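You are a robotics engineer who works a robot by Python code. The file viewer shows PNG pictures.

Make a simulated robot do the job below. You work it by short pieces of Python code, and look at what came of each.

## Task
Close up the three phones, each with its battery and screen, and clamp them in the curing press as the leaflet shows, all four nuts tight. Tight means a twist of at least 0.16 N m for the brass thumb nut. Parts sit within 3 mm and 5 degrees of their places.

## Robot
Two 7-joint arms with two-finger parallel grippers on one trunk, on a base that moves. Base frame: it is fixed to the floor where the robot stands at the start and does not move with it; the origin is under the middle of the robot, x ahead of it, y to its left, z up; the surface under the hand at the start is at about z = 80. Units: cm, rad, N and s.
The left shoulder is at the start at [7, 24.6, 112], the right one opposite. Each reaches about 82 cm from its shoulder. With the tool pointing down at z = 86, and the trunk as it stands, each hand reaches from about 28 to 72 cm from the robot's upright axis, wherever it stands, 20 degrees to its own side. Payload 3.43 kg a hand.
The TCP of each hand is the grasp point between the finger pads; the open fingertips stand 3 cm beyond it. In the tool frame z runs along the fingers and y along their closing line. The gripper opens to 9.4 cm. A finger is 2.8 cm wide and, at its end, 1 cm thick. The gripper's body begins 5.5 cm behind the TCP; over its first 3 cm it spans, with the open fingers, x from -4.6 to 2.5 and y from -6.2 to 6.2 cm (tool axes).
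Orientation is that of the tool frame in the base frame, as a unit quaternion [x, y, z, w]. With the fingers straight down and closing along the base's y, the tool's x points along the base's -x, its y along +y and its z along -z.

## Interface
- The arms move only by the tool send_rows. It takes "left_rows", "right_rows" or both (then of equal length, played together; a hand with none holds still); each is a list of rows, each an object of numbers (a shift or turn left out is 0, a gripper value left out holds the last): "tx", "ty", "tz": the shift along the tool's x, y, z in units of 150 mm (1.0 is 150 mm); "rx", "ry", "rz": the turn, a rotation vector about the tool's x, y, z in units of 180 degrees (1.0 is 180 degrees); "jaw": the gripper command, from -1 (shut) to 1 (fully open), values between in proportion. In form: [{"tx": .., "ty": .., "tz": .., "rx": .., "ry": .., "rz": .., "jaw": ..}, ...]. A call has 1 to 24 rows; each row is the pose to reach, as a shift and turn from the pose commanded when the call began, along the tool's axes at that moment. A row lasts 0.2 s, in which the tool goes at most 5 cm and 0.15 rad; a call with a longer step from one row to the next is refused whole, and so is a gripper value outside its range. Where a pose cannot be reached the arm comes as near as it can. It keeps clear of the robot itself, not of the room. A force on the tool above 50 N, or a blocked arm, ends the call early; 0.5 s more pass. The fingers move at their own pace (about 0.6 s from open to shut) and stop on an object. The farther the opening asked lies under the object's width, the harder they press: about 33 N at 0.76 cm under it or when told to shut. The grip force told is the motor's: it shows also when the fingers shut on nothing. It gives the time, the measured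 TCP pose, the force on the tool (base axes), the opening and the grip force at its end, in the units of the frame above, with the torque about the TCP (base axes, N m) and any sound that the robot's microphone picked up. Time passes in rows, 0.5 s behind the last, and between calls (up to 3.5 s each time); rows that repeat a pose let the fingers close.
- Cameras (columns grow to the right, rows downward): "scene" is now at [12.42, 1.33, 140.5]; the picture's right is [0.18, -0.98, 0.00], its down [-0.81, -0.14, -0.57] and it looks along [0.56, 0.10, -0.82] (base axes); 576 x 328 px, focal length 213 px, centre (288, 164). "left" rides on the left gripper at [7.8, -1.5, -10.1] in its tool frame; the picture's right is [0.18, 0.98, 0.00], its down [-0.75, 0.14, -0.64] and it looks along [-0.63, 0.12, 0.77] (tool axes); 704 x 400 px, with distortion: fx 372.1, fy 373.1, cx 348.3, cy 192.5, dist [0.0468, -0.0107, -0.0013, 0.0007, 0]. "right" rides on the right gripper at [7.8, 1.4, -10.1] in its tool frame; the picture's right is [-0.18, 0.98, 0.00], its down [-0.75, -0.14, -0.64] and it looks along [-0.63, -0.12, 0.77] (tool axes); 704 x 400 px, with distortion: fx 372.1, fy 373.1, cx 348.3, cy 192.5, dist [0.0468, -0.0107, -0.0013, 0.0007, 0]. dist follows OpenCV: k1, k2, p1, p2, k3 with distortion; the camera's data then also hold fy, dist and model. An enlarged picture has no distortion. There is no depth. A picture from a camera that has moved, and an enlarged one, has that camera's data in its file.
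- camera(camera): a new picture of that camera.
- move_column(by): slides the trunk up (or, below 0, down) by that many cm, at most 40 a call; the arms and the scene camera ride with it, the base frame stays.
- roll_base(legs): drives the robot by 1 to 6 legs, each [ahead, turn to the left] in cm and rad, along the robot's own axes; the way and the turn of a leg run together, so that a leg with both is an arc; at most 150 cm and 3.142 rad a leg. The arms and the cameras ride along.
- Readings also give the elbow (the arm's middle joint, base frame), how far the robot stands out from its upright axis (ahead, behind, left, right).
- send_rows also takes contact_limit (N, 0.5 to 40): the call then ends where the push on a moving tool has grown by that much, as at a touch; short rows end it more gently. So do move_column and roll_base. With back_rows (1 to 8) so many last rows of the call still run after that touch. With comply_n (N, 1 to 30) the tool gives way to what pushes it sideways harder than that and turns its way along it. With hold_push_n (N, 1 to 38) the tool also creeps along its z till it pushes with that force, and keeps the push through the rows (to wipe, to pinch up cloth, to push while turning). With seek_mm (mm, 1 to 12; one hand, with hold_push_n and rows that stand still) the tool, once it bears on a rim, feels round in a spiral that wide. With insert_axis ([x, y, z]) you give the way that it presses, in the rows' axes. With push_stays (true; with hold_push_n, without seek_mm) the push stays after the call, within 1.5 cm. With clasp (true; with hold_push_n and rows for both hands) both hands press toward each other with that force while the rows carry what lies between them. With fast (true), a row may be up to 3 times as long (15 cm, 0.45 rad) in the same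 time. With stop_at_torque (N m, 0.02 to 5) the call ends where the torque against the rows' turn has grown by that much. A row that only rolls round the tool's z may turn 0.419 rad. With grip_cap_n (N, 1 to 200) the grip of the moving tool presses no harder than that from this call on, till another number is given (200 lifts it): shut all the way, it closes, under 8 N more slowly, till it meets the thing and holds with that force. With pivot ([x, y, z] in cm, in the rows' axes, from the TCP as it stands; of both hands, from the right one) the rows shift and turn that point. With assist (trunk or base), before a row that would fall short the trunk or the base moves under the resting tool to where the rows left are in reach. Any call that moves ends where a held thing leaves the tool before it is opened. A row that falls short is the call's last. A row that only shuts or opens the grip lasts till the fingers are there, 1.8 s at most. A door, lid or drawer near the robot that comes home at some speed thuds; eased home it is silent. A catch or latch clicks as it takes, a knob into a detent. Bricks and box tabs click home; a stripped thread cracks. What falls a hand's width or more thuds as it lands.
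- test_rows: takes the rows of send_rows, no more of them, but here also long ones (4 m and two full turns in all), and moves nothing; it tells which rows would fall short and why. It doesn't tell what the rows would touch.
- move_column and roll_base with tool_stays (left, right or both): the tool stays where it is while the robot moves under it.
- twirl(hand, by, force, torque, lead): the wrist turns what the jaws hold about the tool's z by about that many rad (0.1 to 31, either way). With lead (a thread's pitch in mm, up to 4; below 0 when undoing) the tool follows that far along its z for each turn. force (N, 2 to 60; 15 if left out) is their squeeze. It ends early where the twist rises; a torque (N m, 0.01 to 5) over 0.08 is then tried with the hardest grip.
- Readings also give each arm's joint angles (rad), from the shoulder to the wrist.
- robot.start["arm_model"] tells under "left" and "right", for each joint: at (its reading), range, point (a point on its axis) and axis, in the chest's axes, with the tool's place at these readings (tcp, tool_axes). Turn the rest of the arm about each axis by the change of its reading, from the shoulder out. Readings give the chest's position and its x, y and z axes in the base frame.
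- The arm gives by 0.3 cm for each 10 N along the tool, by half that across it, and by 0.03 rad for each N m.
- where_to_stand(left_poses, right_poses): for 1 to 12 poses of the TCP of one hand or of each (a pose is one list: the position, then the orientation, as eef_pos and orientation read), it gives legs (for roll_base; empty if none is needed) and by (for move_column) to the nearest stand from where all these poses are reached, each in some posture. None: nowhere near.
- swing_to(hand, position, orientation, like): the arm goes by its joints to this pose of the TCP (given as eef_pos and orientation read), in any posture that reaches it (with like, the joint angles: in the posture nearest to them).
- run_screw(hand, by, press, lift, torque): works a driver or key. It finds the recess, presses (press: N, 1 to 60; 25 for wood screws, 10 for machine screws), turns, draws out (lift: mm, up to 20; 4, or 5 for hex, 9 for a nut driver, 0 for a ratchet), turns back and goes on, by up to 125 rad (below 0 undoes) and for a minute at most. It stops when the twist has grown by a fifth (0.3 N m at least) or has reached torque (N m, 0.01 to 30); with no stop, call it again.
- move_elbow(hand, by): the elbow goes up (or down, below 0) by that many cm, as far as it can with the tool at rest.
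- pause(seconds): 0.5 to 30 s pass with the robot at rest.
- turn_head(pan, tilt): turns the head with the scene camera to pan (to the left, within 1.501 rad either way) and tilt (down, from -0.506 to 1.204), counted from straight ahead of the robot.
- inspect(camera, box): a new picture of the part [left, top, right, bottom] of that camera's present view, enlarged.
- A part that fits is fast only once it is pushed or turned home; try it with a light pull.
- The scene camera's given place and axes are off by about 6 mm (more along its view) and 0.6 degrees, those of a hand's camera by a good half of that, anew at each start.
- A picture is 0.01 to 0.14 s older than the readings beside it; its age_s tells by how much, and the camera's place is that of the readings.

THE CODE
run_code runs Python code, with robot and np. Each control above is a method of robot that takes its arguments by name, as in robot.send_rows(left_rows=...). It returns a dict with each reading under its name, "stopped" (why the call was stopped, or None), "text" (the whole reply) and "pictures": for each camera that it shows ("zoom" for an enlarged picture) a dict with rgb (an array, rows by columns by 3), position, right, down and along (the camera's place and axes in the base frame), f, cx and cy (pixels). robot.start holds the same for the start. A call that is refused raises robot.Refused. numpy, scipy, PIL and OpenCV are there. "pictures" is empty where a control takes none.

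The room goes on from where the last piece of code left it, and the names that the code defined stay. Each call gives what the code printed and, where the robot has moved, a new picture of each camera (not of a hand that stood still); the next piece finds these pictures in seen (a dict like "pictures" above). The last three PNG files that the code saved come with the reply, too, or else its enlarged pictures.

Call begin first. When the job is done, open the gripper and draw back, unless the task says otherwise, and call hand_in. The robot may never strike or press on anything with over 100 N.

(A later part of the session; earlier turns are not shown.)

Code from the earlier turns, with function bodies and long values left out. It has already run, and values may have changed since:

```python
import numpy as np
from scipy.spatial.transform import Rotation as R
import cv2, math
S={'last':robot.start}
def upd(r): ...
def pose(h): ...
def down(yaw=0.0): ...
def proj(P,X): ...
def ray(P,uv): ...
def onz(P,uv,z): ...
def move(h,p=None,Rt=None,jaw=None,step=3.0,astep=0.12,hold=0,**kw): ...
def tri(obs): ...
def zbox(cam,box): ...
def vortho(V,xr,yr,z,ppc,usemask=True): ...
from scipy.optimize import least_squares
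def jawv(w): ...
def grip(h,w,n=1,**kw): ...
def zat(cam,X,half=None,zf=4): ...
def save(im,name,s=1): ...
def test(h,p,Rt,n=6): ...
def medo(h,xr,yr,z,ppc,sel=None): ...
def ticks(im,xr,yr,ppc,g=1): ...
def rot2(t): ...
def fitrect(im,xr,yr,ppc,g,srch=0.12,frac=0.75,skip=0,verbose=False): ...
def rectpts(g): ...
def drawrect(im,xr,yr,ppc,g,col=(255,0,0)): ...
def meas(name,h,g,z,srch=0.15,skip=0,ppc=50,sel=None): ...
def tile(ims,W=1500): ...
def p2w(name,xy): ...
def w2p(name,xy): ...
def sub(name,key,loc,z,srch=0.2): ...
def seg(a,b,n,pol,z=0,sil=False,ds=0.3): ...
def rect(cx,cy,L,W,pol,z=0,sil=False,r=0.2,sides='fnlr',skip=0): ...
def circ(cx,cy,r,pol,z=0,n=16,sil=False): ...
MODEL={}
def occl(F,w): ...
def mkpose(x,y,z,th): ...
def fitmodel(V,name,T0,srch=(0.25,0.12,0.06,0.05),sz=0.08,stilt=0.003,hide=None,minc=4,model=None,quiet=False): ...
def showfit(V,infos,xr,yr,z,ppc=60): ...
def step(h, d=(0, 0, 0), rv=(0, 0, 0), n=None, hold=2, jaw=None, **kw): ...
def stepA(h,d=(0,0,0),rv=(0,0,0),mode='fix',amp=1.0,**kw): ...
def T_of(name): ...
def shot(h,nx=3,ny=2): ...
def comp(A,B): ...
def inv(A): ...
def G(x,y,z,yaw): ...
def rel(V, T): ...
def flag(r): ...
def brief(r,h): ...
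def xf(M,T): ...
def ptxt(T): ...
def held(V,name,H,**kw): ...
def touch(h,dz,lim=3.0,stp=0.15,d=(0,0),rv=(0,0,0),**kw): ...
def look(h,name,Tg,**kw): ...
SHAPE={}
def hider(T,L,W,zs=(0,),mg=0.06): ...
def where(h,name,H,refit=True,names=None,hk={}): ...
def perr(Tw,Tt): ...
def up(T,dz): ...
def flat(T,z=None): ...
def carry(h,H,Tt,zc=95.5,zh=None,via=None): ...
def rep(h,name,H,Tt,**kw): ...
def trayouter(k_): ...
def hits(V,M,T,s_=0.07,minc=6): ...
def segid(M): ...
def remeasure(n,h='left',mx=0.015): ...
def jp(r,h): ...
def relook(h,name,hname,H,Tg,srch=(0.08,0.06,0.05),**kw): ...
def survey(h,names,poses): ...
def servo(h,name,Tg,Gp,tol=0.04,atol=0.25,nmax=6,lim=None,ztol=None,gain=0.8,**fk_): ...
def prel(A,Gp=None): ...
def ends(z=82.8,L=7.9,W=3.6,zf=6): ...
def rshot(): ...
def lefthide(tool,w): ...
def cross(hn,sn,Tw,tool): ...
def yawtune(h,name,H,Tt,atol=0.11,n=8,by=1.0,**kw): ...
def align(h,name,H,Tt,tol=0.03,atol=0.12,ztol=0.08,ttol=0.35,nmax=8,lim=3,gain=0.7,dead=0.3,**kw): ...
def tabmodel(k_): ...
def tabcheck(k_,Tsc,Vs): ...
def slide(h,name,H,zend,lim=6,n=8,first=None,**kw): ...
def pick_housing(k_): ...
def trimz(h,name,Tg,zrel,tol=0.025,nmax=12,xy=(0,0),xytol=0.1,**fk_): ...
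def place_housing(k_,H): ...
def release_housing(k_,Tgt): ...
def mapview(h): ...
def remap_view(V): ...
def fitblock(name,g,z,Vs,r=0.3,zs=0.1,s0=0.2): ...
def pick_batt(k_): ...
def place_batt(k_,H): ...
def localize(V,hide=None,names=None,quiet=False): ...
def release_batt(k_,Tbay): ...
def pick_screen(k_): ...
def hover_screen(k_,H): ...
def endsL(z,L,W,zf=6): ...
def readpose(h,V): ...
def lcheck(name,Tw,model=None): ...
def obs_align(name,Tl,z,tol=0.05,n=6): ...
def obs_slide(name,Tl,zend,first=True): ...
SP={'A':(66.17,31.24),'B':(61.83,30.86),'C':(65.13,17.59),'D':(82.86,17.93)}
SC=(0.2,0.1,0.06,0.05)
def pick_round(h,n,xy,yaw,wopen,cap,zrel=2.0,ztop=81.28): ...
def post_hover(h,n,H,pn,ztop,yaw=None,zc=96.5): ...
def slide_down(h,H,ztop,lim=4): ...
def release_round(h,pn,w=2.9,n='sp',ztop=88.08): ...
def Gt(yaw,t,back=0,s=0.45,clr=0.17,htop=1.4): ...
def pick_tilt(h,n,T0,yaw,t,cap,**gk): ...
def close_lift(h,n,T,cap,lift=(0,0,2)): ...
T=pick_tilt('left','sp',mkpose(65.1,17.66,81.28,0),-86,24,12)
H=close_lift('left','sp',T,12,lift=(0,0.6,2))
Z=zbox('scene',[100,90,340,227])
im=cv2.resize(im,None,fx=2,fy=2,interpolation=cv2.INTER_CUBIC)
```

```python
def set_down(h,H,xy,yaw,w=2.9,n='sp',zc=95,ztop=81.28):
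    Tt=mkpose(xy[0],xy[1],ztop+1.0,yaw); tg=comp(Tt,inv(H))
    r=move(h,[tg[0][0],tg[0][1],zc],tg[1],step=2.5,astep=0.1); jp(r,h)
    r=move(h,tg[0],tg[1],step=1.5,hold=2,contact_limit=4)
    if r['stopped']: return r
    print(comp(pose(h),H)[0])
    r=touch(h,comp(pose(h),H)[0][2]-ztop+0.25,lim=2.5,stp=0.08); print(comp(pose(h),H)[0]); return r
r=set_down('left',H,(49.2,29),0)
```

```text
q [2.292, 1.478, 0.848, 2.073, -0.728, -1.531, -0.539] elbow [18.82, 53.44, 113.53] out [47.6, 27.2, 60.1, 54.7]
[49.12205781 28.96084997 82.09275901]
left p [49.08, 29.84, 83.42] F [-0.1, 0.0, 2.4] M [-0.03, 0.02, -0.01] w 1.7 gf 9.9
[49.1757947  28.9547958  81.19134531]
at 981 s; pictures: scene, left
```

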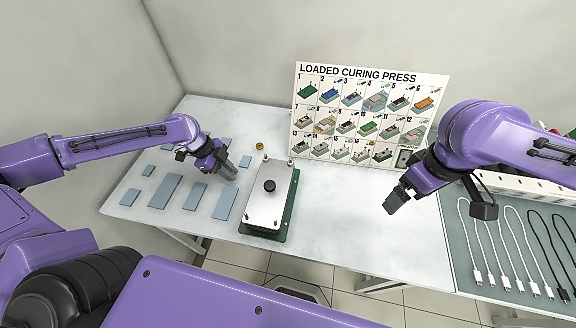

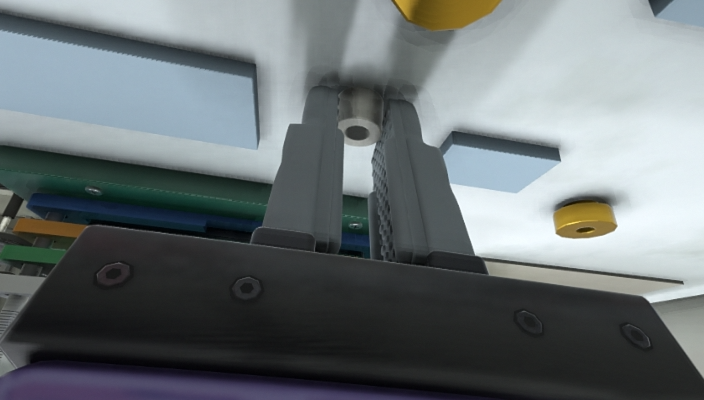

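```python
r=grip('left',2.9,3); r=step('left',(0,0.3,3),n=5,hold=1,contact_limit=4)
V=shot('left'); T,info=fitmodel(V,'sp',mkpose(49.18,28.95,81.28,0),srch=SC,sz=0.05,stilt=0.001); SP['C']=tuple(T[0][:2])
r=move('left',[52,31,95],step=2.5)
r=move('left',[66,30,95],step=2.5); jp(r,'left')
TD=mkpose(*SP['D'],81.28,0)
for yaw,t in[(-40,40),(-45,35),(-50,35)]:
    g0=comp(TD,Gt(yaw,t,0)); print(yaw,t,g0[0]); test('left',g0[0],g0[1],10)
save(zat('left',[83,18,81],zf=2.5),'a.png')
```

```text
sp c [49.137 29.05  81.275] ypr [ 0. -0. -0.] n 53 / 60 inl 39 med 0.012 sd [0.011 0.042 0.041] 2.86
  q [1.965, 0.881, 0.977, 1.311, -0.426, -1.45, -0.88] elbow [32.96, 45.54, 118.18] out [64.4, 27.2, 52.8, 54.7]
-40 40 [81.68811606 18.91332738 83.30931954]
every row is in reach
-45 35 [81.92901231 18.86098769 83.37599531]
every row is in reach
-50 35 [82.01369592 18.93858593 83.37599531]
every row is in reach
at 987 s; pictures: scene, left, a.png
```

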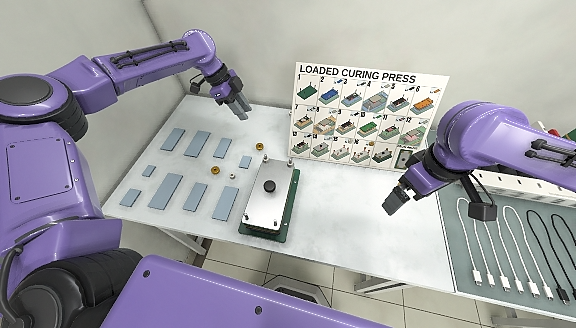

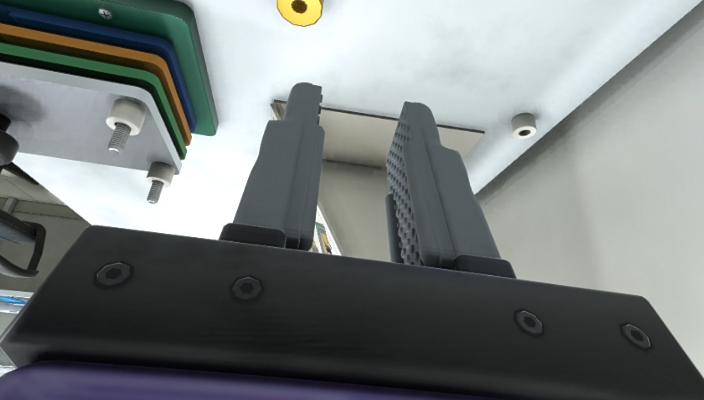

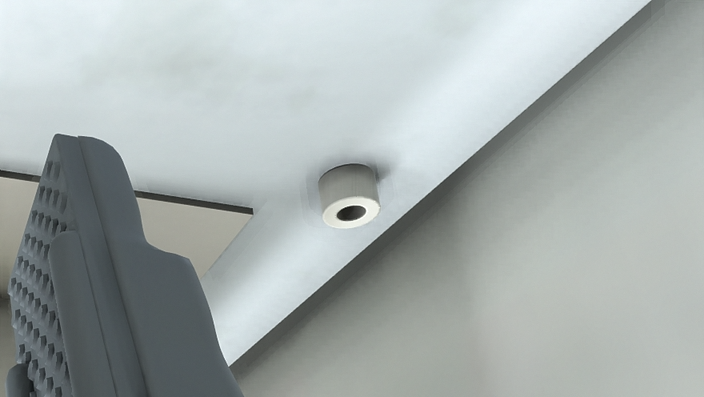

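```python
Z=zat('left',[83,18,81],zf=2.5)
for nm,uv,z in [('foot corner',(253,214),79.88),('foot top',(252,208),80.2),('edge1',(650,2),79.88),('edge2',(232,365),79.88),('sp top',(351,213),81.28)]:
    print(nm,onz(Z,*uv,z) if onz.__code__.co_argcount>=4 else onz(Z,uv,z))
```

```text
foot corner [81.14887786 14.78605307 79.88      ]
foot top [80.652485   15.48991474 80.2       ]
edge1 [85.64144696 26.66507624 79.88      ]
edge2 [86.9463144   3.34510733 79.88      ]
sp top [82.99635866 17.60551924 81.28      ]
at 987 s; pictures: 3898_zoom.png
```

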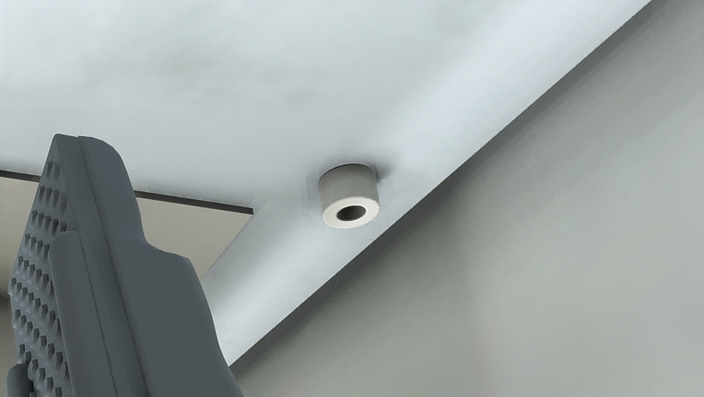

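```python
TD=mkpose(82.95,17.7,81.28,0)
g12=comp(TD,Gt(-35,38,12)); g6=comp(TD,Gt(-35,38,6)); g0=comp(TD,Gt(-35,38,0))
r=move('left',[68,31,94],g12[1],astep=0.1); jp(r,'left')
r=move('left',g12[0]+[0,4,0],g12[1],step=1.5,contact_limit=3)
if not r['stopped']: r=move('left',g6[0]+[0,1.5,0],g6[1],step=1.0,hold=1,contact_limit=3)
jp(r,'left'); brief(r,'left'); test('left',g0[0],g0[1],6)
V=shot('left'); T,info=fitmodel(V,'sp',TD,srch=(0.4,0.2,0.1,0.06,0.05),sz=0.05,stilt=0.001)
c=T[0]; save(showfit(V,[info],(c[0]-4,c[0]+4),(c[1]-4,c[1]+4),c[2],80),'a.png')
save(zat('scene',[76,20,90],zf=4),'b.png')
```

```text
q [2.189, 1.047, 0.707, 1.667, -0.923, -0.693, -0.112] elbow [28.24, 48.77, 118.88] out [64.9, 27.2, 56.3, 54.7]
  q [1.777, 0.579, 0.904, 1.131, -0.745, -0.602, -0.223] elbow [39.06, 38.72, 115.3] out [75.6, 27.2, 46.3, 54.7]
left p [78.71, 22.17, 88.03] F [0.7, 0.2, 0.3] M [0.03, -0.01, -0.02] w 2.88 gf 0.0
every row is in reach
sp c [82.878 18.018 81.271] ypr [ 0. -0.  0.] n 55 / 60 inl 51 med 0.0 sd [0.051 0.035 0.035] 2.86
at 997 s; pictures: scene, left, a.png, b.png
```

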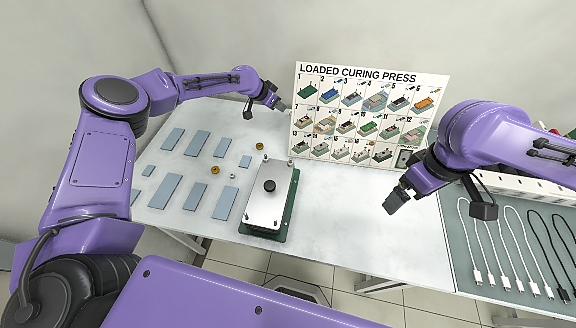

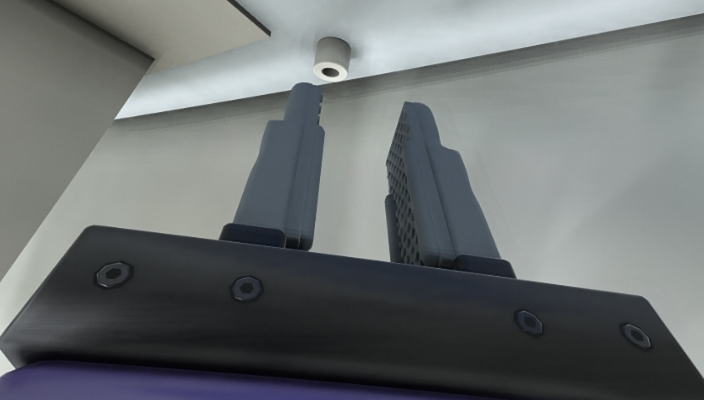

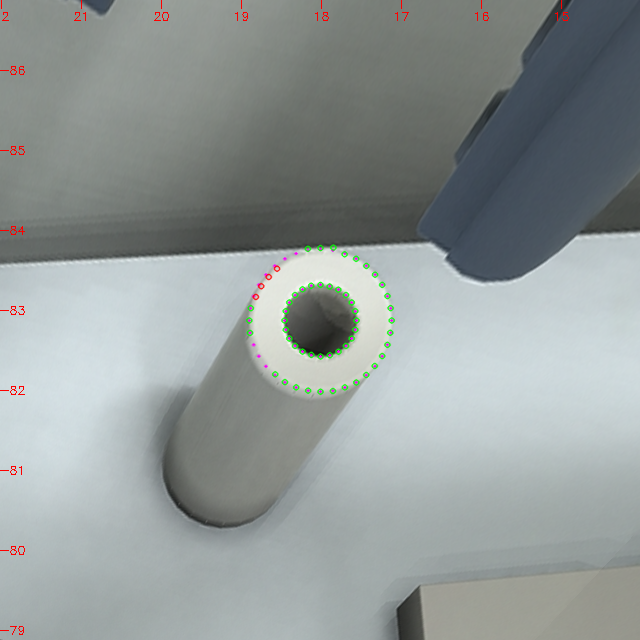

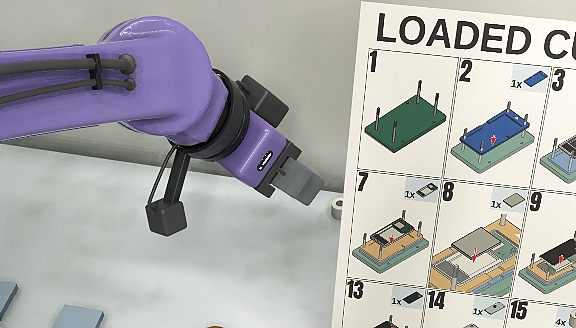

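```python
T=pick_tilt('left','sp',mkpose(82.87,18.0,81.28,0),-35,38,12,s=0.6,clr=0.15)
save(zat('scene',[78,20,86],zf=5),'b.png')
```

```text
err [ 1.992 -2.8   -2.88 ] [ 0.16  0.28 -0.34] inl 52 / 60
  err [-0.052  0.044  0.1  ] [0.12 0.22 0.24] inl 53 / 60
  err [ 0.084 -0.023 -0.01 ] [-0.22 -0.4  -0.31] inl 52 / 60
  err [ 1.194 -0.799 -1.744] [-0.22 -0.4  -0.31] inl 52 / 60
  err [ 0.033 -0.125 -0.122] [0.24 0.03 0.28] inl 51 / 60
  err [-0.063  0.028  0.038] [0.14 0.05 0.21] inl 49 / 60
left p [81.9, 18.58, 83.29] F [-0.7, 1.3, -0.1] M [-0.02, -0.01, 0.0] w 2.88 gf 0.0
at 1002 s; pictures: scene, left, a.png, b.png
```

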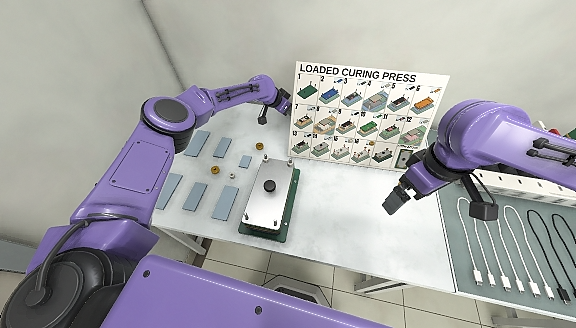

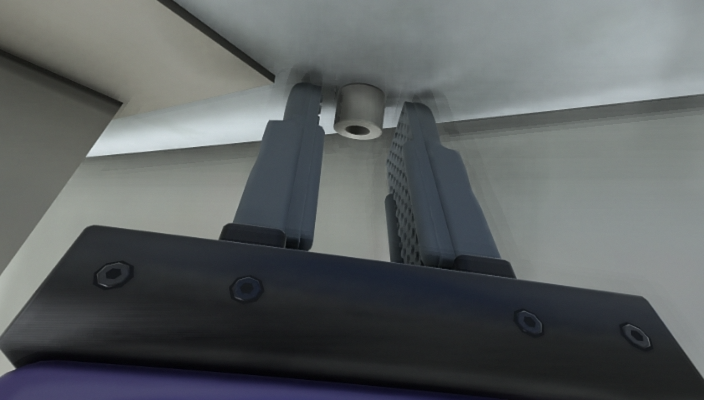

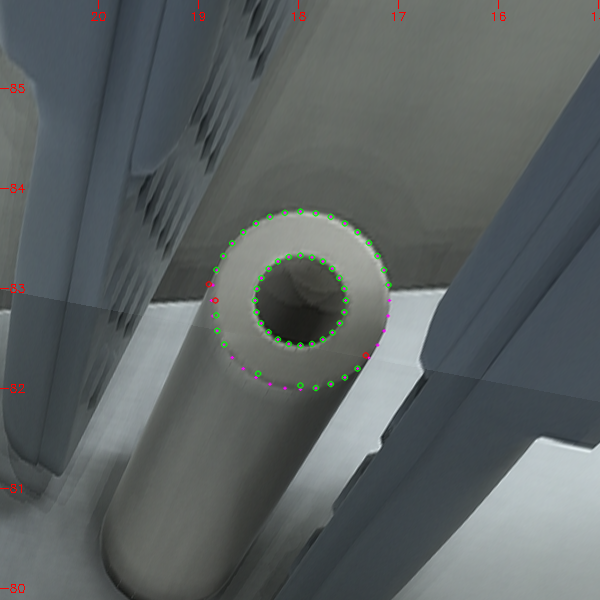

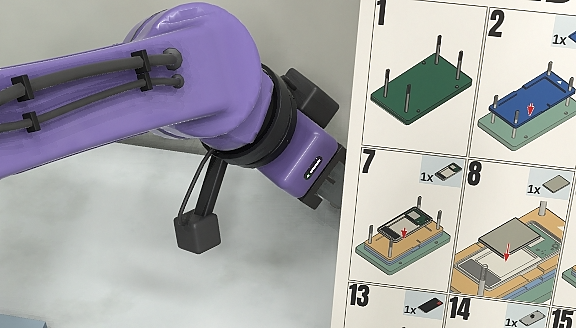

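```python
H=close_lift('left','sp',T,12,lift=(-0.7,1.0,2))
print(comp(pose('left'),H)[0], comp(pose('left'),H)[1].as_euler('ZYX',degrees=True))
```

```text
left p [81.98, 18.41, 83.3] F [0.3, 0.1, 0.7] M [0.04, -0.02, 0.02] w 1.73 gf 10.2
sp c [82.984 17.902 81.31 ] ypr [ 0. -0. -0.] n 31 / 42 inl 31 med 0.0 sd [0.082 0.043 0.037] 2.86
pos [-1.033 0.715 2.014] rot [-11.70 -36.88 -33.65]
left p [81.19, 19.44, 85.35] F [-0.7, 0.0, -0.4] M [0.03, -0.02, 0.01] w 1.73 gf 9.9
pos [-1.031 0.717 2.014] rot [-11.70 -36.88 -33.65]
[82.22082975 18.72383043 83.3363392 ] [ 0.20600161  0.06744536 -0.08705807]
at 1006 s; pictures: scene, left, c.png
```

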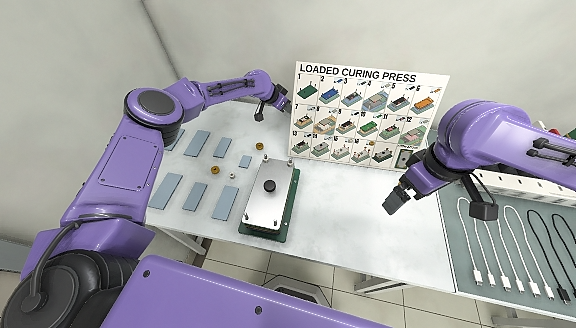

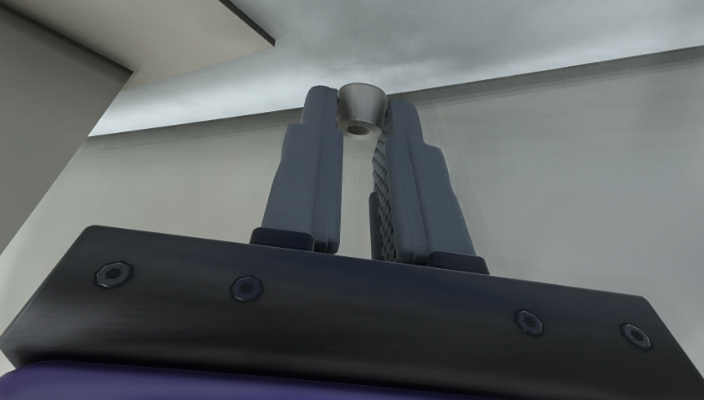

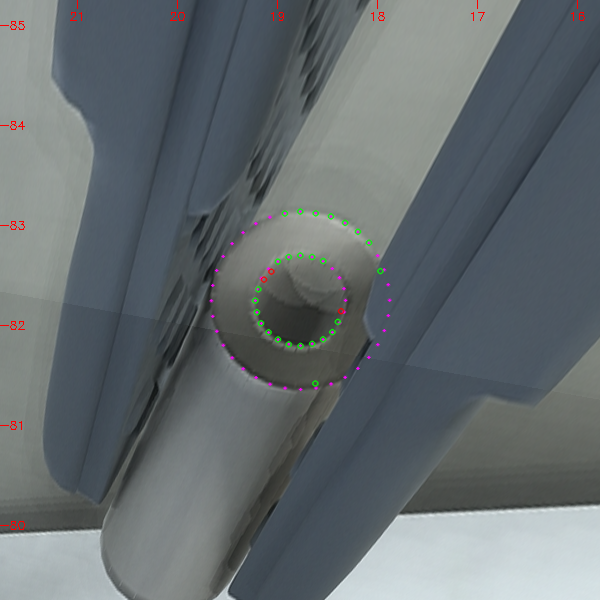

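```python
r=move('left',[77,26,90],step=1.2,contact_limit=3)
if not r['stopped']:
    r=move('left',[68,31,93],step=2)
    r=set_down('left',H,(61,31),0,zc=92)
```

```text
q [2.379, 1.335, 0.543, 1.977, -1.244, -0.73, 0.07] elbow [21.24, 52.52, 115.95] out [56.8, 27.2, 59.7, 54.7]
[61.01557476 30.89523723 81.98964248]
left p [59.87, 31.45, 83.34] F [0.2, -0.1, 2.4] M [-0.07, 0.01, 0.01] w 1.73 gf 10.3
[60.89311355 30.7403553  81.32010354]
at 1020 s; pictures: scene, left
```

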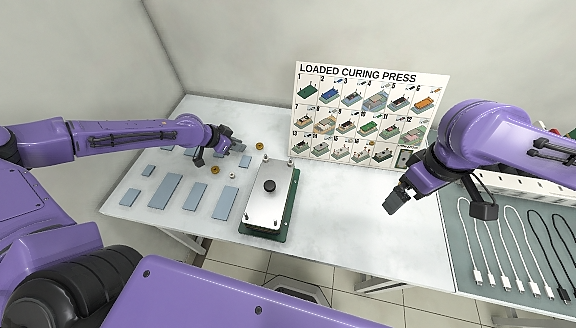

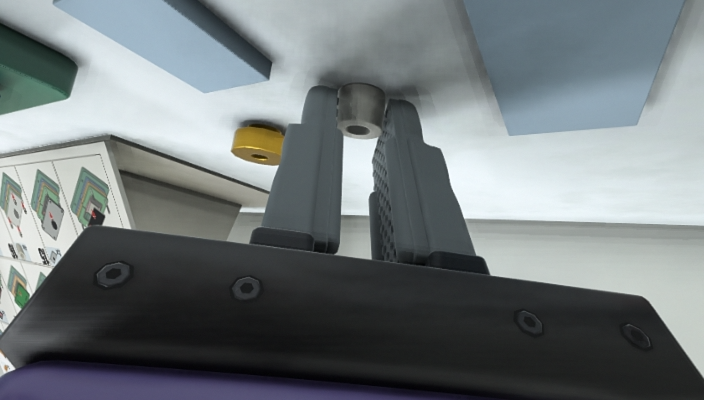

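```python
r=grip('left',2.9,3); r=step('left',(-0.3,0.2,3),n=5,hold=1,contact_limit=4)
V=shot('left'); T,info=fitmodel(V,'sp',mkpose(60.9,30.8,81.28,0),srch=SC,sz=0.05,stilt=0.001); SP['D']=tuple(T[0][:2])
r=move('left',[59,32,94],step=2.5)
r=move('left',[55,33,94],down(3),astep=0.1); r=upd(robot.move_elbow(hand='left',by=15)); jp(r,'left')
r=move('left',[49.67,35.41,87.3],down(3),jaw=jawv(4.2),step=2,hold=2,contact_limit=4); jp(r,'left')
V=shot('left')
im,m,src=vortho(V,(47.2,52.2),(32.9,37.9),81.28,140); save(ticks(im,(47.2,52.2),(32.9,37.9),140,0.5),'a.png')
save(zat('left',[49.67,35.41,80.8],zf=5),'b.png')
```

```text
sp c [60.993 30.779 81.293] ypr [-0. -0. -0.] n 14 / 60 inl 12 med 0.008 sd [0.072 0.037 0.047] 2.86
  q [2.658, 0.241, -0.086, 1.881, -0.017, -0.887, 0.272] elbow [29.65, 31.76, 135.18] out [52.8, 27.2, 38.0, 54.8]
  q [2.602, 0.3, -0.185, 2.042, -0.152, -0.618, 0.159] elbow [30.7, 34.0, 133.77] out [47.8, 27.2, 40.4, 54.7]
at 1032 s; pictures: scene, left, a.png, b.png
```

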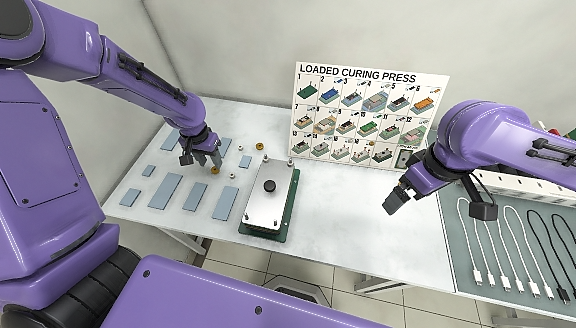

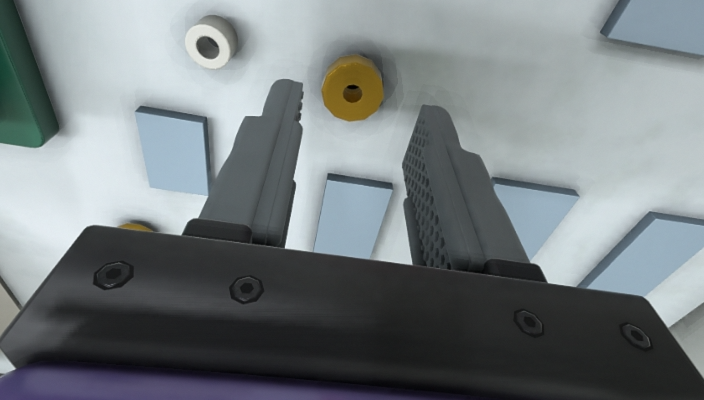

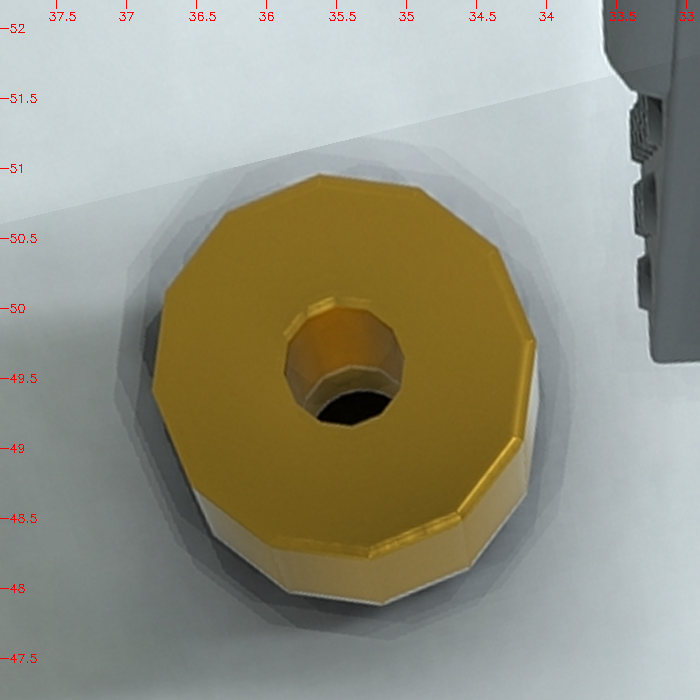

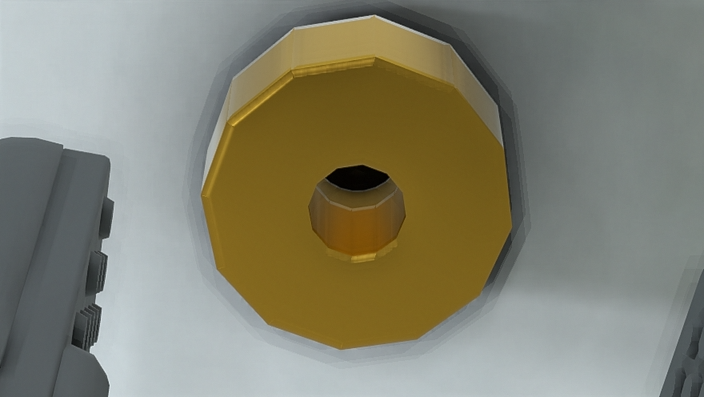

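```python
Z=zat('left',[49.67,35.41,80.8],zf=5)
top=np.array([(374,58),(293,71),(228,124),(202,195),(216,269),(268,324),(342,349),(419,339),(484,290),(511,222),(502,144),(455,82)],float)
bot={0:(375,15),1:(296,28),2:(233,78),11:(452,44),10:(498,106)}
X=onz(Z,top,81.0); c=X.mean(0); ang=np.degrees(np.arctan2(X[:,1]-c[1],X[:,0]-c[0])); print(ang.round(1))
sg=np.sign(((ang[1]-ang[0]+180)%360)-180)
def res(k):
    cx,cy,r_,h_,a0=k; a=np.radians(a0+sg*30*np.arange(12))
    P=np.c_[cx+r_*np.cos(a),cy+r_*np.sin(a),np.full(12,79.88+h_)]
    e=[(proj(Z,P)-top).ravel()]
    for i,uv in bot.items(): e.append(proj(Z,np.r_[P[i,:2],79.88])-uv)
    return np.concatenate(e)
s=least_squares(res,[c[0],c[1],1.4,1.0,ang[0]]); print(s.x,np.abs(s.fun).max())
```

```text
[-171.9 -142.6 -111.4  -82.1  -52.2  -22.6    7.8   37.7   69.5   98.7
  129.5  158.2]
[  49.77012942   35.50622164    1.42003948    0.96852789 -172.03073276] 3.59886239574098
at 1032 s; pictures: 4010_zoom.png
```

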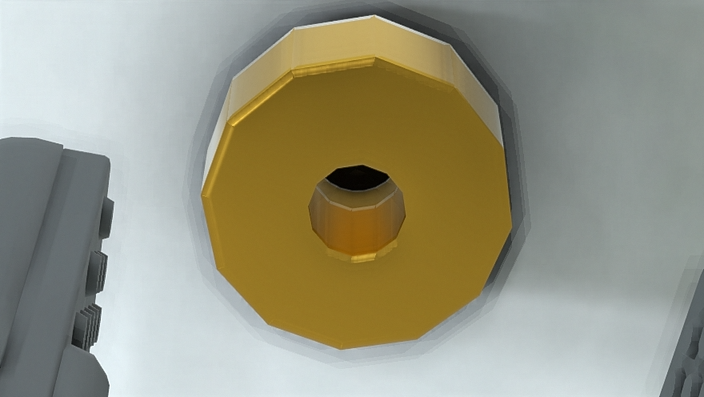

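```python
rows=[]
for k_ in range(12):
    a=np.radians(30*k_); n_=np.array([np.cos(a),np.sin(a)]); t_=np.array([-n_[1],n_[0]])
    for u in(-0.22,0,0.22): rows.append((*(1.36*n_+u*t_),0,*n_,0,0))
    rows.append((*(0.415*n_),0,*n_,0,0)); rows.append((*(0.415*n_),0,*n_,0,0))
MODEL['nut']=np.array(rows,float); SHAPE['nut']=(2.8,2.8,(0,-0.5,-1.0))
def fitnut(V,xy,z=80.88,yaw0=0,srch=(0.3,0.15,0.08,0.05)):
    best=None
    for y_ in(yaw0-10,yaw0,yaw0+10):
        T,info=fitmodel(V,'nut',mkpose(xy[0],xy[1],z,y_),srch=srch,sz=0.05,stilt=0.001,quiet=True)
        if info is None: continue
        yy=T[1].as_euler('ZYX',degrees=True)[0]
        for rep in range(2):
            T,info=fitmodel(V,'nut',mkpose(T[0][0],T[0][1],z,T[1].as_euler('ZYX',degrees=True)[0]),srch=(0.08,0.05),sz=0.05,stilt=0.001,quiet=True)
        sc=np.exp(-(info['e']/0.012)**2).sum()
        if best is None or sc>best[0]: best=(sc,T,info)
    sc,T,info=best; y_=T[1].as_euler('ZYX',degrees=True)[0]; y_=(y_-yaw0+15)%30-15+yaw0
    print('nut',T[0].round(3),'yaw',round(y_,1),'score',round(sc,1),'/',info['ok'].sum()); return mkpose(*T[0],y_),info
T,info=fitnut(V,(49.77,35.5)); NUT={'N2':T}
c=T[0]; save(showfit(V,[info],(c[0]-2.5,c[0]+2.5),(c[1]-2.5,c[1]+2.5),c[2],120),'a.png')
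r=move('left',[52,34,97],step=2.5)
r=move('right',[56,-31,100],down(20),step=2.5); jp(r,'right')
r=upd(robot.turn_head(pan=-0.45,tilt=0.85))
save(zat('scene',[66,-36,84],zf=3),'b.png',1.5)
```

```text
nut [49.732 35.482 80.966] yaw -7.8 score 32.9 / 60
  q [2.079, 1.108, 1.171, 1.815, -0.726, -1.922, 0.939] elbow [27.55, -49.23, 118.3] out [54.6, 27.2, 39.3, 56.7]
at 1037 s; pictures: scene, right, left, a.png, b.png
```

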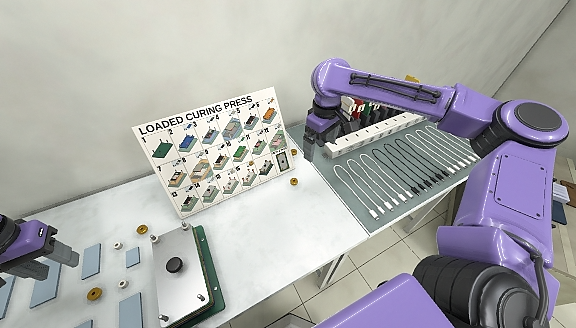

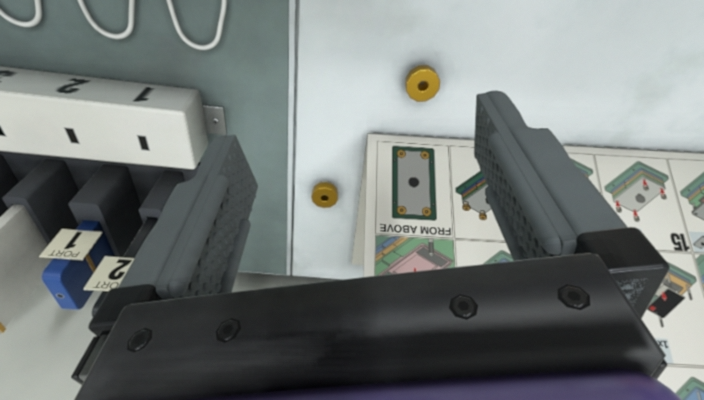

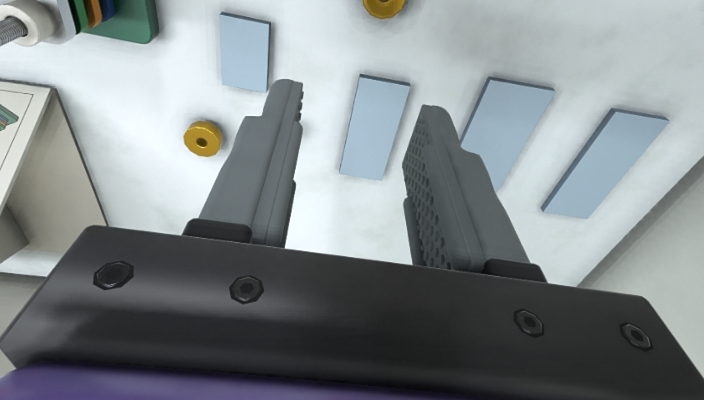

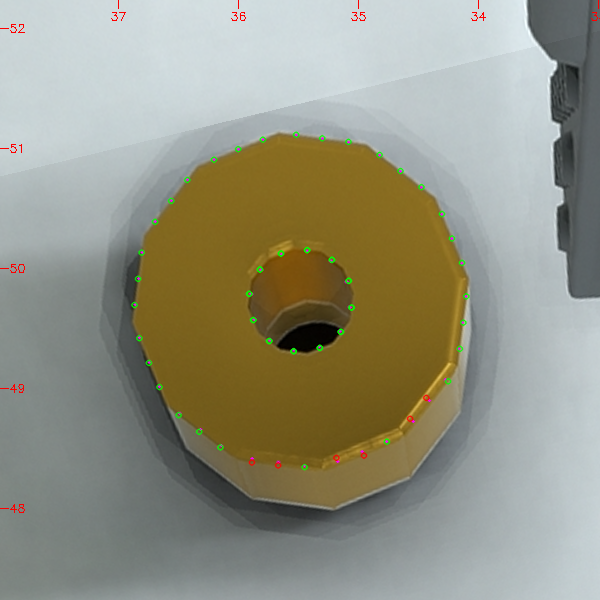

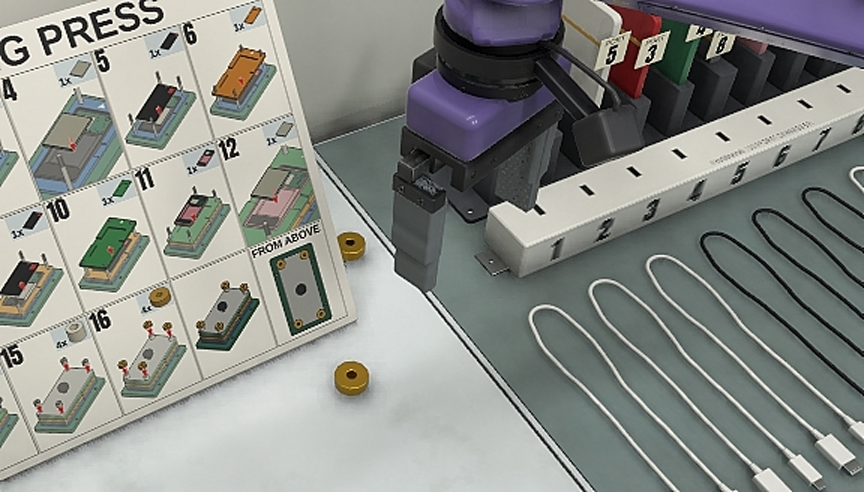

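```python
V=shot('right'); F=V['full']
for nm,uv,z in [('N4',(324,196),80.88),('N3',(422,85),80.88),('leaf corner',(368,133),79.9),('foot corner',(352,266),79.9),('tab edge',(291,150),79.88),('chg foot',(222,107),80)]:
    print(nm,onz(F,np.array(uv,float),z).round(2))
T4,info=fitnut(V,onz(F,np.array((324,196.)),80.88)[:2]); T3,info=fitnut(V,onz(F,np.array((422,85.)),80.88)[:2])
Zs=zat('scene',[66,-36,84],zf=3); Zr=zbox('right',[0,40,352,240])
save(Zs,'a.png',2); save(Zr,'b.png',1.5)
```

```text
N4 [ 73.15 -31.18  80.88]
N3 [ 59.84 -24.62  80.88]
leaf corner [ 65.58 -27.98  79.9 ]
foot corner [ 85.11 -26.21  79.9 ]
tab edge [ 68.69 -35.    79.88]
chg foot [ 65.08 -41.28  80.  ]
nut [ 73.413 -31.106  80.888] yaw -13.0 score 36.0 / 60
nut [ 59.906 -24.516  80.898] yaw 11.0 score 30.6 / 60
at 1037 s; pictures: a.png, b.png
```

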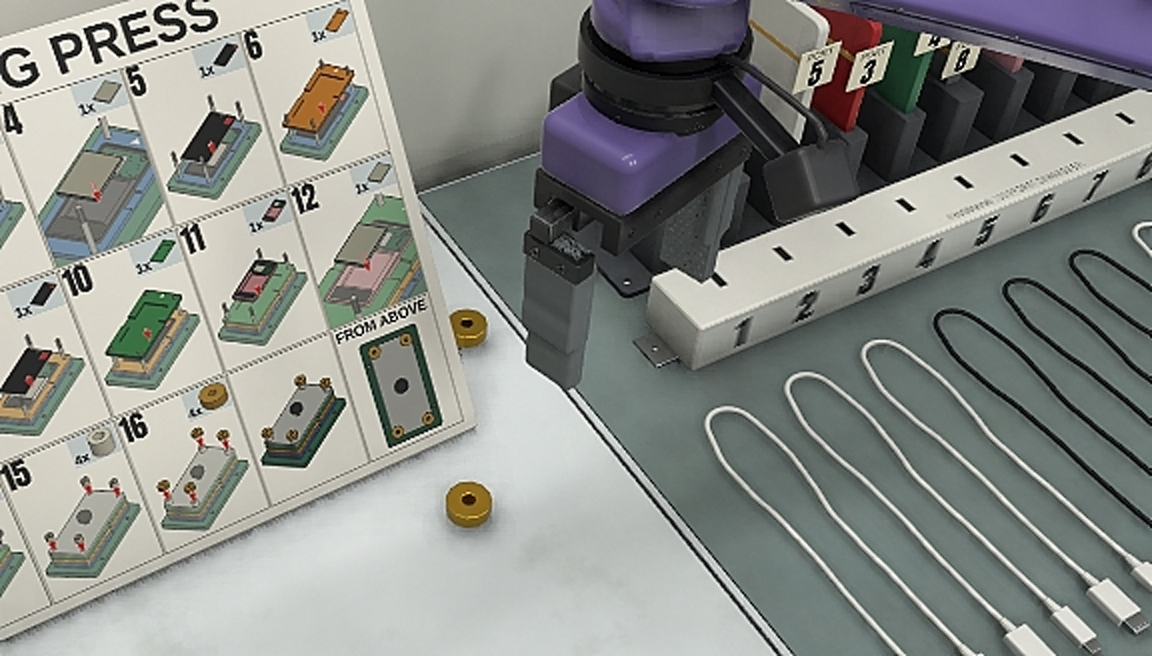

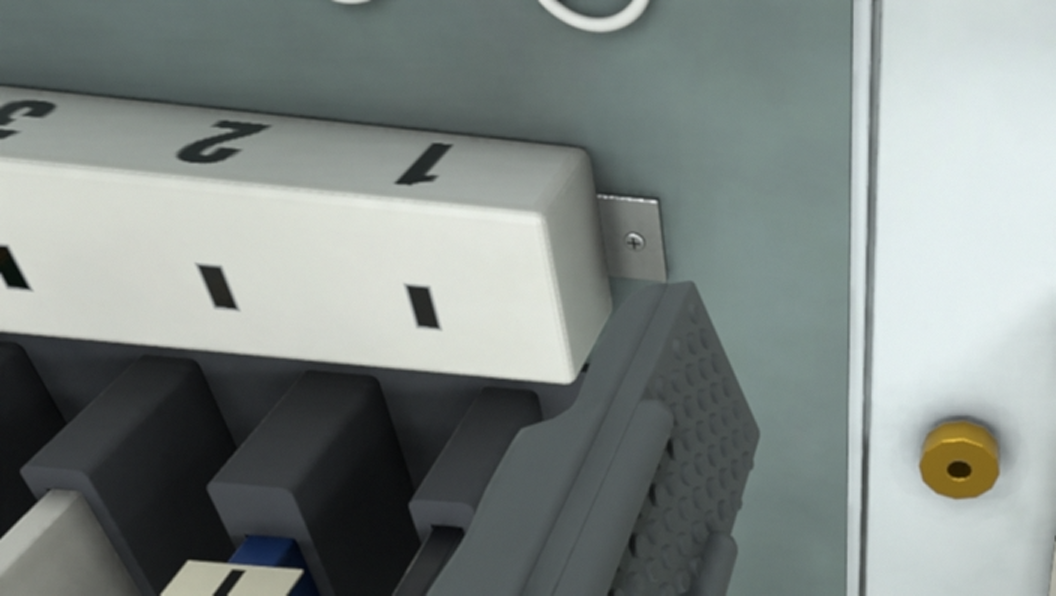

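```python
print(tri([(Zs,np.array((697,330))/2),(Zr,np.array((540,211))/1.5)]),tri([(Zs,np.array((651,279))/2),(Zr,np.array((572,381))/1.5)]))
print('rack base',onz(Zs,np.array((630,295))/2,80.1), 'div bottom',onz(Zr,np.array((535,392))/1.5,80.2))
for z in(85,86,87,88): print(z,onz(Zr,np.array((470,503))/1.5,z),onz(Zr,np.array((292,490))/1.5,z))
c,d=ray(Zs,np.array((366,0))/2); print('leaf edge ray',[ (c+d*((y-c[1])/d[1])).round(1) for y in(-27,-27.5,-28)]); print(onz(Zs,np.array((477,425))/2,79.9))
# conservative hand points
def handpts(side=1,w=4.2):
    P=[]
    for x in np.linspace(-4.6,2.5,6):
        for y in np.linspace(-6.2,6.2,9):
            for z in(-5.5,-7,-8.5,-10,-12): P.append((x,y,z))
    for z in np.arange(-26,-12,2):
        for a in np.arange(0,6.28,0.4): P.append((5.5*np.cos(a),5.5*np.sin(a),z))
    for dx in(-2,2.5):
        for dy in(-2.3,2.3):
            for dz in(-3.5,1.5): P.append((7.8+dx,1.4*side+dy,-10.1+dz))
    for x in(-1.4,1.4):
        for s_ in(-1,1):
            for z,th in((3.08,1),(0,1.7),(-3,2.0)): P.append((x,s_*(w/2+th),z))
    return np.array(P)
def dbox(P,lo,hi): return np.linalg.norm(np.maximum(0,np.maximum(lo-P,P-hi)),axis=1).min()
def dleaf(P):
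    o=np.array([65.5,-28.0,80]); e=np.array([14.7,0.9,26]); L=np.linalg.norm(e); e=e/L; w_=np.array([-0.06,1,0]); w_-=e*(w_@e); w_/=np.linalg.norm(w_); n_=np.cross(e,w_)
    Q=np.c_[(P-o)@e,(P-o)@w_,(P-o)@n_]; return dbox(Q,np.array([0,0,-0.4]),np.array([L,42.5,0.4]))
for yaw in(47,62,77,92):
  for t in(20,25,30,35):
    g=comp(T4,(np.zeros(3),R.from_euler('z',13,degrees=True))); g=comp(g,Gt(yaw,t,0,htop=1.0,s=0.6,clr=0.12)); P=g[1].apply(handpts())+g[0]
    print(yaw,t,'leaf %.1f chg %.1f rack %.1f'%(dleaf(P),dbox(P,np.array([62,-90,80]),np.array([70,-42.5,84.8])),dbox(P,np.array([71,-90,80]),np.array([88,-45,97]))))
```

```text
[ 64.44627142 -43.9955884   82.01088438] [ 68.30335255 -42.65563437  84.183903  ]
rack base [ 70.30692259 -43.1002079   80.1       ] div bottom [ 72.94620662 -45.58777771  80.2       ]
85 [ 73.67955554 -46.01283961  85.        ] [ 74.02236243 -51.31330057  85.        ]
86 [ 72.65106482 -45.4783617   86.        ] [ 72.98027108 -50.56853042  86.        ]
87 [ 71.62257411 -44.9438838   87.        ] [ 71.93817973 -49.82376027  87.        ]
88 [ 70.59408339 -44.40940589  88.        ] [ 70.89608838 -49.07899012  88.        ]
leaf edge ray [array([ 76.5, -27. , 103.6]), array([ 77.7, -27.5, 102.8]), array([ 78.9, -28. , 102. ])]
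[ 64.59745831 -28.39380019  79.9       ]
47 20 leaf 0.0 chg 3.4 rack 4.5
47 25 leaf 0.0 chg 2.2 rack 3.5
47 30 leaf 0.6 chg 1.0 rack 2.9
47 35 leaf 1.3 chg 0.1 rack 2.3
62 20 leaf 0.3 chg 3.1 rack 3.4
62 25 leaf 0.9 chg 2.0 rack 1.8
62 30 leaf 1.6 chg 0.9 rack 0.9
62 35 leaf 2.2 chg 0.0 rack 0.0
77 20 leaf 0.8 chg 3.1 rack 0.0
77 25 leaf 1.6 chg 2.0 rack 0.3
77 30 leaf 2.5 chg 0.9 rack 0.0
77 35 leaf 2.8 chg 0.0 rack 0.0
92 20 leaf 1.6 chg 3.1 rack 0.0
92 25 leaf 2.4 chg 2.0 rack 0.0
92 30 leaf 3.3 chg 0.9 rack 0.0
92 35 leaf 3.4 chg 0.2 rack 0.0
at 1037 s; pictures: none, as the robot has not moved
```

```python
def handpts2(side=1,w=4.2):
    P=handpts(side,w); keep=~((P[:,0]<-2.9)&(np.abs(P[:,1])>3.2)&(P[:,2]>=-12)); P=P[keep]
    ex=[(-2.9,y,z) for y in(-6.2,6.2) for z in(-5.5,-8.5,-12)]+[(-5.5,y,z) for y in(-3,0,3) for z in(-8.5,-10,-13)]
    return np.r_[P,ex]
T4z=mkpose(*T4[0],0)
for yaw in(47,52,57,62,67):
  for t in(22,25,28):
    g=comp(T4z,Gt(yaw,t,0,htop=1.0,s=0.6,clr=0.12)); P=g[1].apply(handpts2())+g[0]
    print(yaw,t,'leaf %.1f chg %.1f rack %.1f'%(dleaf(P),dbox(P,np.array([62,-90,80]),np.array([70,-42.5,84.5])),min(dbox(P,np.array([71,-90,80]),np.array([88,-44.5,87.5])),dbox(P,np.array([72,-90,80]),np.array([88,-46,100])))))
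g=comp(T4z,Gt(58,26,0,htop=1.0,s=0.6,clr=0.12)); test('right',g[0],g[1],10)
```

```text
47 22 leaf 0.5 chg 3.2 rack 4.6
47 25 leaf 0.6 chg 2.5 rack 4.3
47 28 leaf 0.9 chg 1.7 rack 3.9
52 22 leaf 0.4 chg 3.0 rack 4.0
52 25 leaf 0.7 chg 2.3 rack 3.4
52 28 leaf 1.1 chg 1.6 rack 3.2
57 22 leaf 0.4 chg 3.0 rack 3.6
57 25 leaf 0.8 chg 2.3 rack 2.8
57 28 leaf 1.2 chg 1.6 rack 2.2
62 22 leaf 0.6 chg 3.0 rack 2.9
62 25 leaf 1.0 chg 2.3 rack 2.4
62 28 leaf 1.4 chg 1.6 rack 1.6
67 22 leaf 0.7 chg 3.0 rack 2.1
67 25 leaf 1.2 chg 2.3 rack 1.6
67 28 leaf 1.6 chg 1.6 rack 1.1
every row is in reach
at 1037 s; pictures: scene
```

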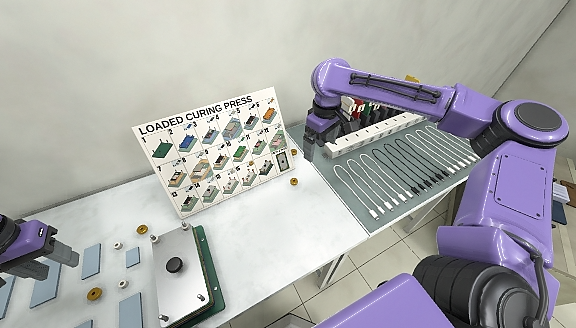

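```python
def clr4(g):
    P=g[1].apply(handpts2())+g[0]
    return 'leaf %.1f chg %.1f rack %.1f'%(dleaf(P),dbox(P,np.array([62,-90,80]),np.array([70,-42.5,84.5])),min(dbox(P,np.array([71,-90,80]),np.array([88,-44.5,87.5])),dbox(P,np.array([72,-90,80]),np.array([88,-46,100]))))
gk=dict(htop=1.0,s=0.7,clr=0.12)
for b in(0,2,4,6,9,12,15): print(b,clr4(comp(T4z,Gt(63,28,b,**gk))))
g15=comp(T4z,Gt(63,28,15,**gk)); g6=comp(T4z,Gt(63,28,6,**gk)); print(g15[0],g6[0])
r=move('right',[58,-35,100],g15[1],jaw=jawv(4.0),astep=0.1); jp(r,'right')
r=move('right',g15[0]+[-3,1,0],step=2,contact_limit=3)
if not r['stopped']: r=move('right',g6[0],step=1.0,hold=1,contact_limit=3)
jp(r,'right'); brief(r,'right')
V=shot('right'); T4,info=fitnut(V,T4[0][:2],yaw0=-13)
c=T4[0]; save(showfit(V,[info],(c[0]-5,c[0]+5),(c[1]-4,c[1]+6),c[2],70),'a.png')
save(zat('scene',[70,-36,88],zf=4),'b.png',1.5)
```

```text
0 leaf 1.4 chg 1.6 rack 1.6
2 leaf 2.1 chg 3.4 rack 1.6
4 leaf 2.5 chg 5.2 rack 1.6
6 leaf 2.8 chg 6.9 rack 1.6
9 leaf 4.1 chg 7.8 rack 1.0
12 leaf 5.9 chg 8.3 rack 0.9
15 leaf 7.9 chg 9.7 rack 0.9
[ 69.87774624 -38.04555478  96.62857169] [ 71.79596691 -34.28083475  88.68204336]
  q [1.92, 1.388, 1.312, 1.763, -0.71, -1.517, -0.328] elbow [21.67, -52.63, 114.23] out [55.2, 27.2, 39.3, 59.0]
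  q [1.611, 0.864, 1.3, 1.042, -0.614, -1.311, -0.719] elbow [34.64, -44.84, 111.5] out [69.1, 27.2, 39.3, 51.8]
right p [71.93, -34.27, 88.56] F [-0.3, -0.8, 0.5] M [0.04, 0.01, -0.01] w 4.02 gf 0.1
nut [ 73.489 -30.68   80.911] yaw -13.4 score 26.3 / 60
at 1048 s; pictures: scene, right, a.png, b.png
```

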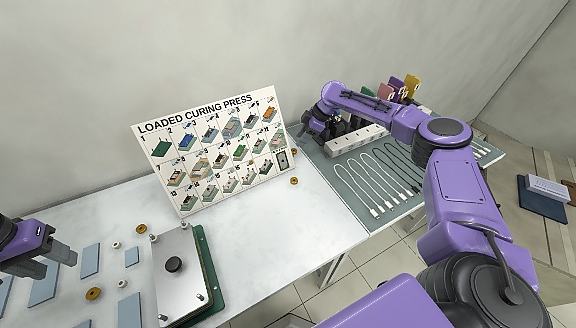

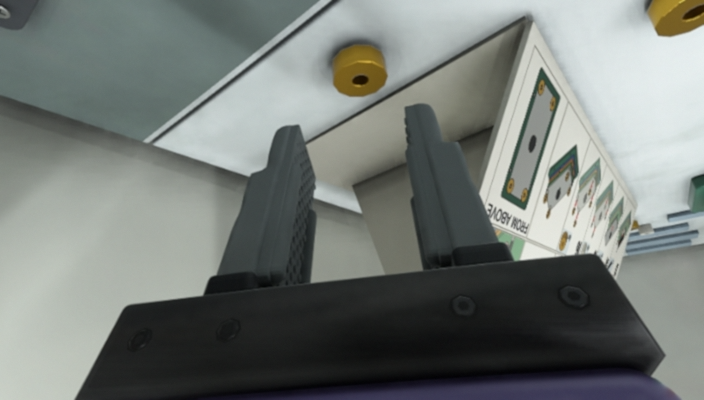

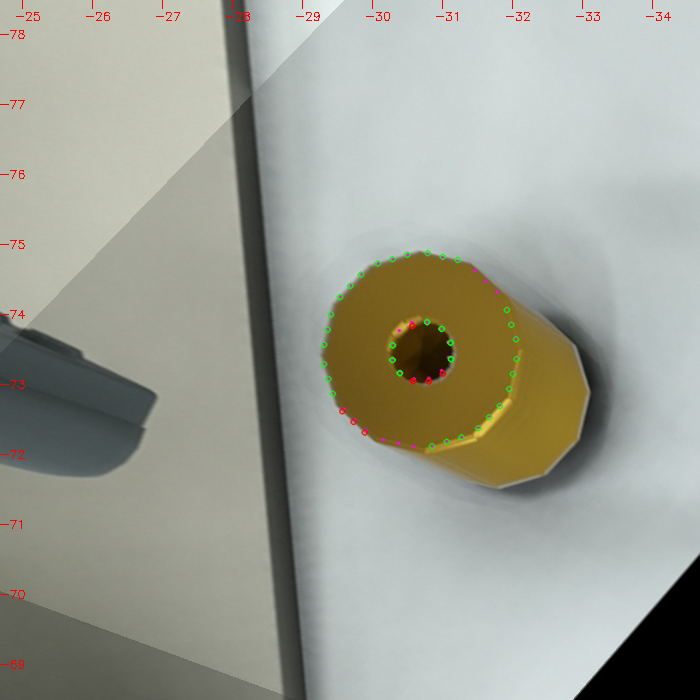

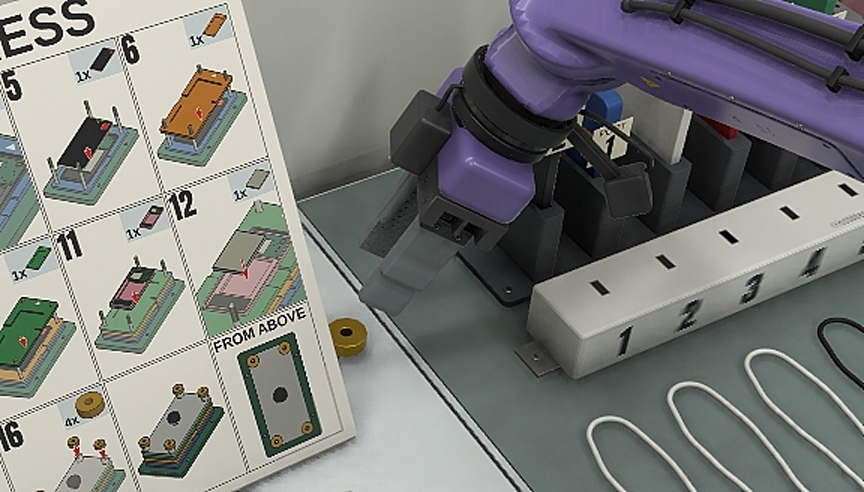

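```python
F2=V['full']
o1=onz(F2,np.array((528,16.)),79.95); print(o1, tri([(F,np.array((368,133.))),(F2,np.array((528,16.)))]))
def plane(P,u1,u2):
    c,d1=ray(P,np.array(u1,float)); _,d2=ray(P,np.array(u2,float)); n=np.cross(d1,d2); return n/np.linalg.norm(n),c
n2,c2=plane(F2,(528,16),(478,218)); n1,c1=plane(F,(368,133),(363,272))
Zs2=zat('scene',[70,-36,88],zf=4); n3,c3=plane(Zs2,np.array((356,436))/1.5,np.array((240,0))/1.5)
for z in(80,85,90,95):
    for A_,B_ in(((n1,c1),(n2,c2)),((n3,c3),(n2,c2))):
        print(z,np.linalg.solve(np.array([A_[0],B_[0],[0,0,1]]),[A_[0]@A_[1],B_[0]@B_[1],z]).round(2),end=' ')
    print()
save(F,'a.png',1.5); save(F2,'b.png',1.5)
```

```text
[ 65.58201523 -27.96184062  79.95      ] [ 65.56955149 -27.97755773  79.94922641]
80 [ 65.6  -27.98  80.  ] 80 [ 65.38 -28.53  80.  ] 
85 [ 68.04 -27.85  85.  ] 85 [ 67.89 -28.22  85.  ] 
90 [ 70.48 -27.71  90.  ] 90 [ 70.4 -27.9  90. ] 
95 [ 72.91 -27.58  95.  ] 95 [ 72.91 -27.59  95.  ]
at 1048 s; pictures: a.png, b.png
```

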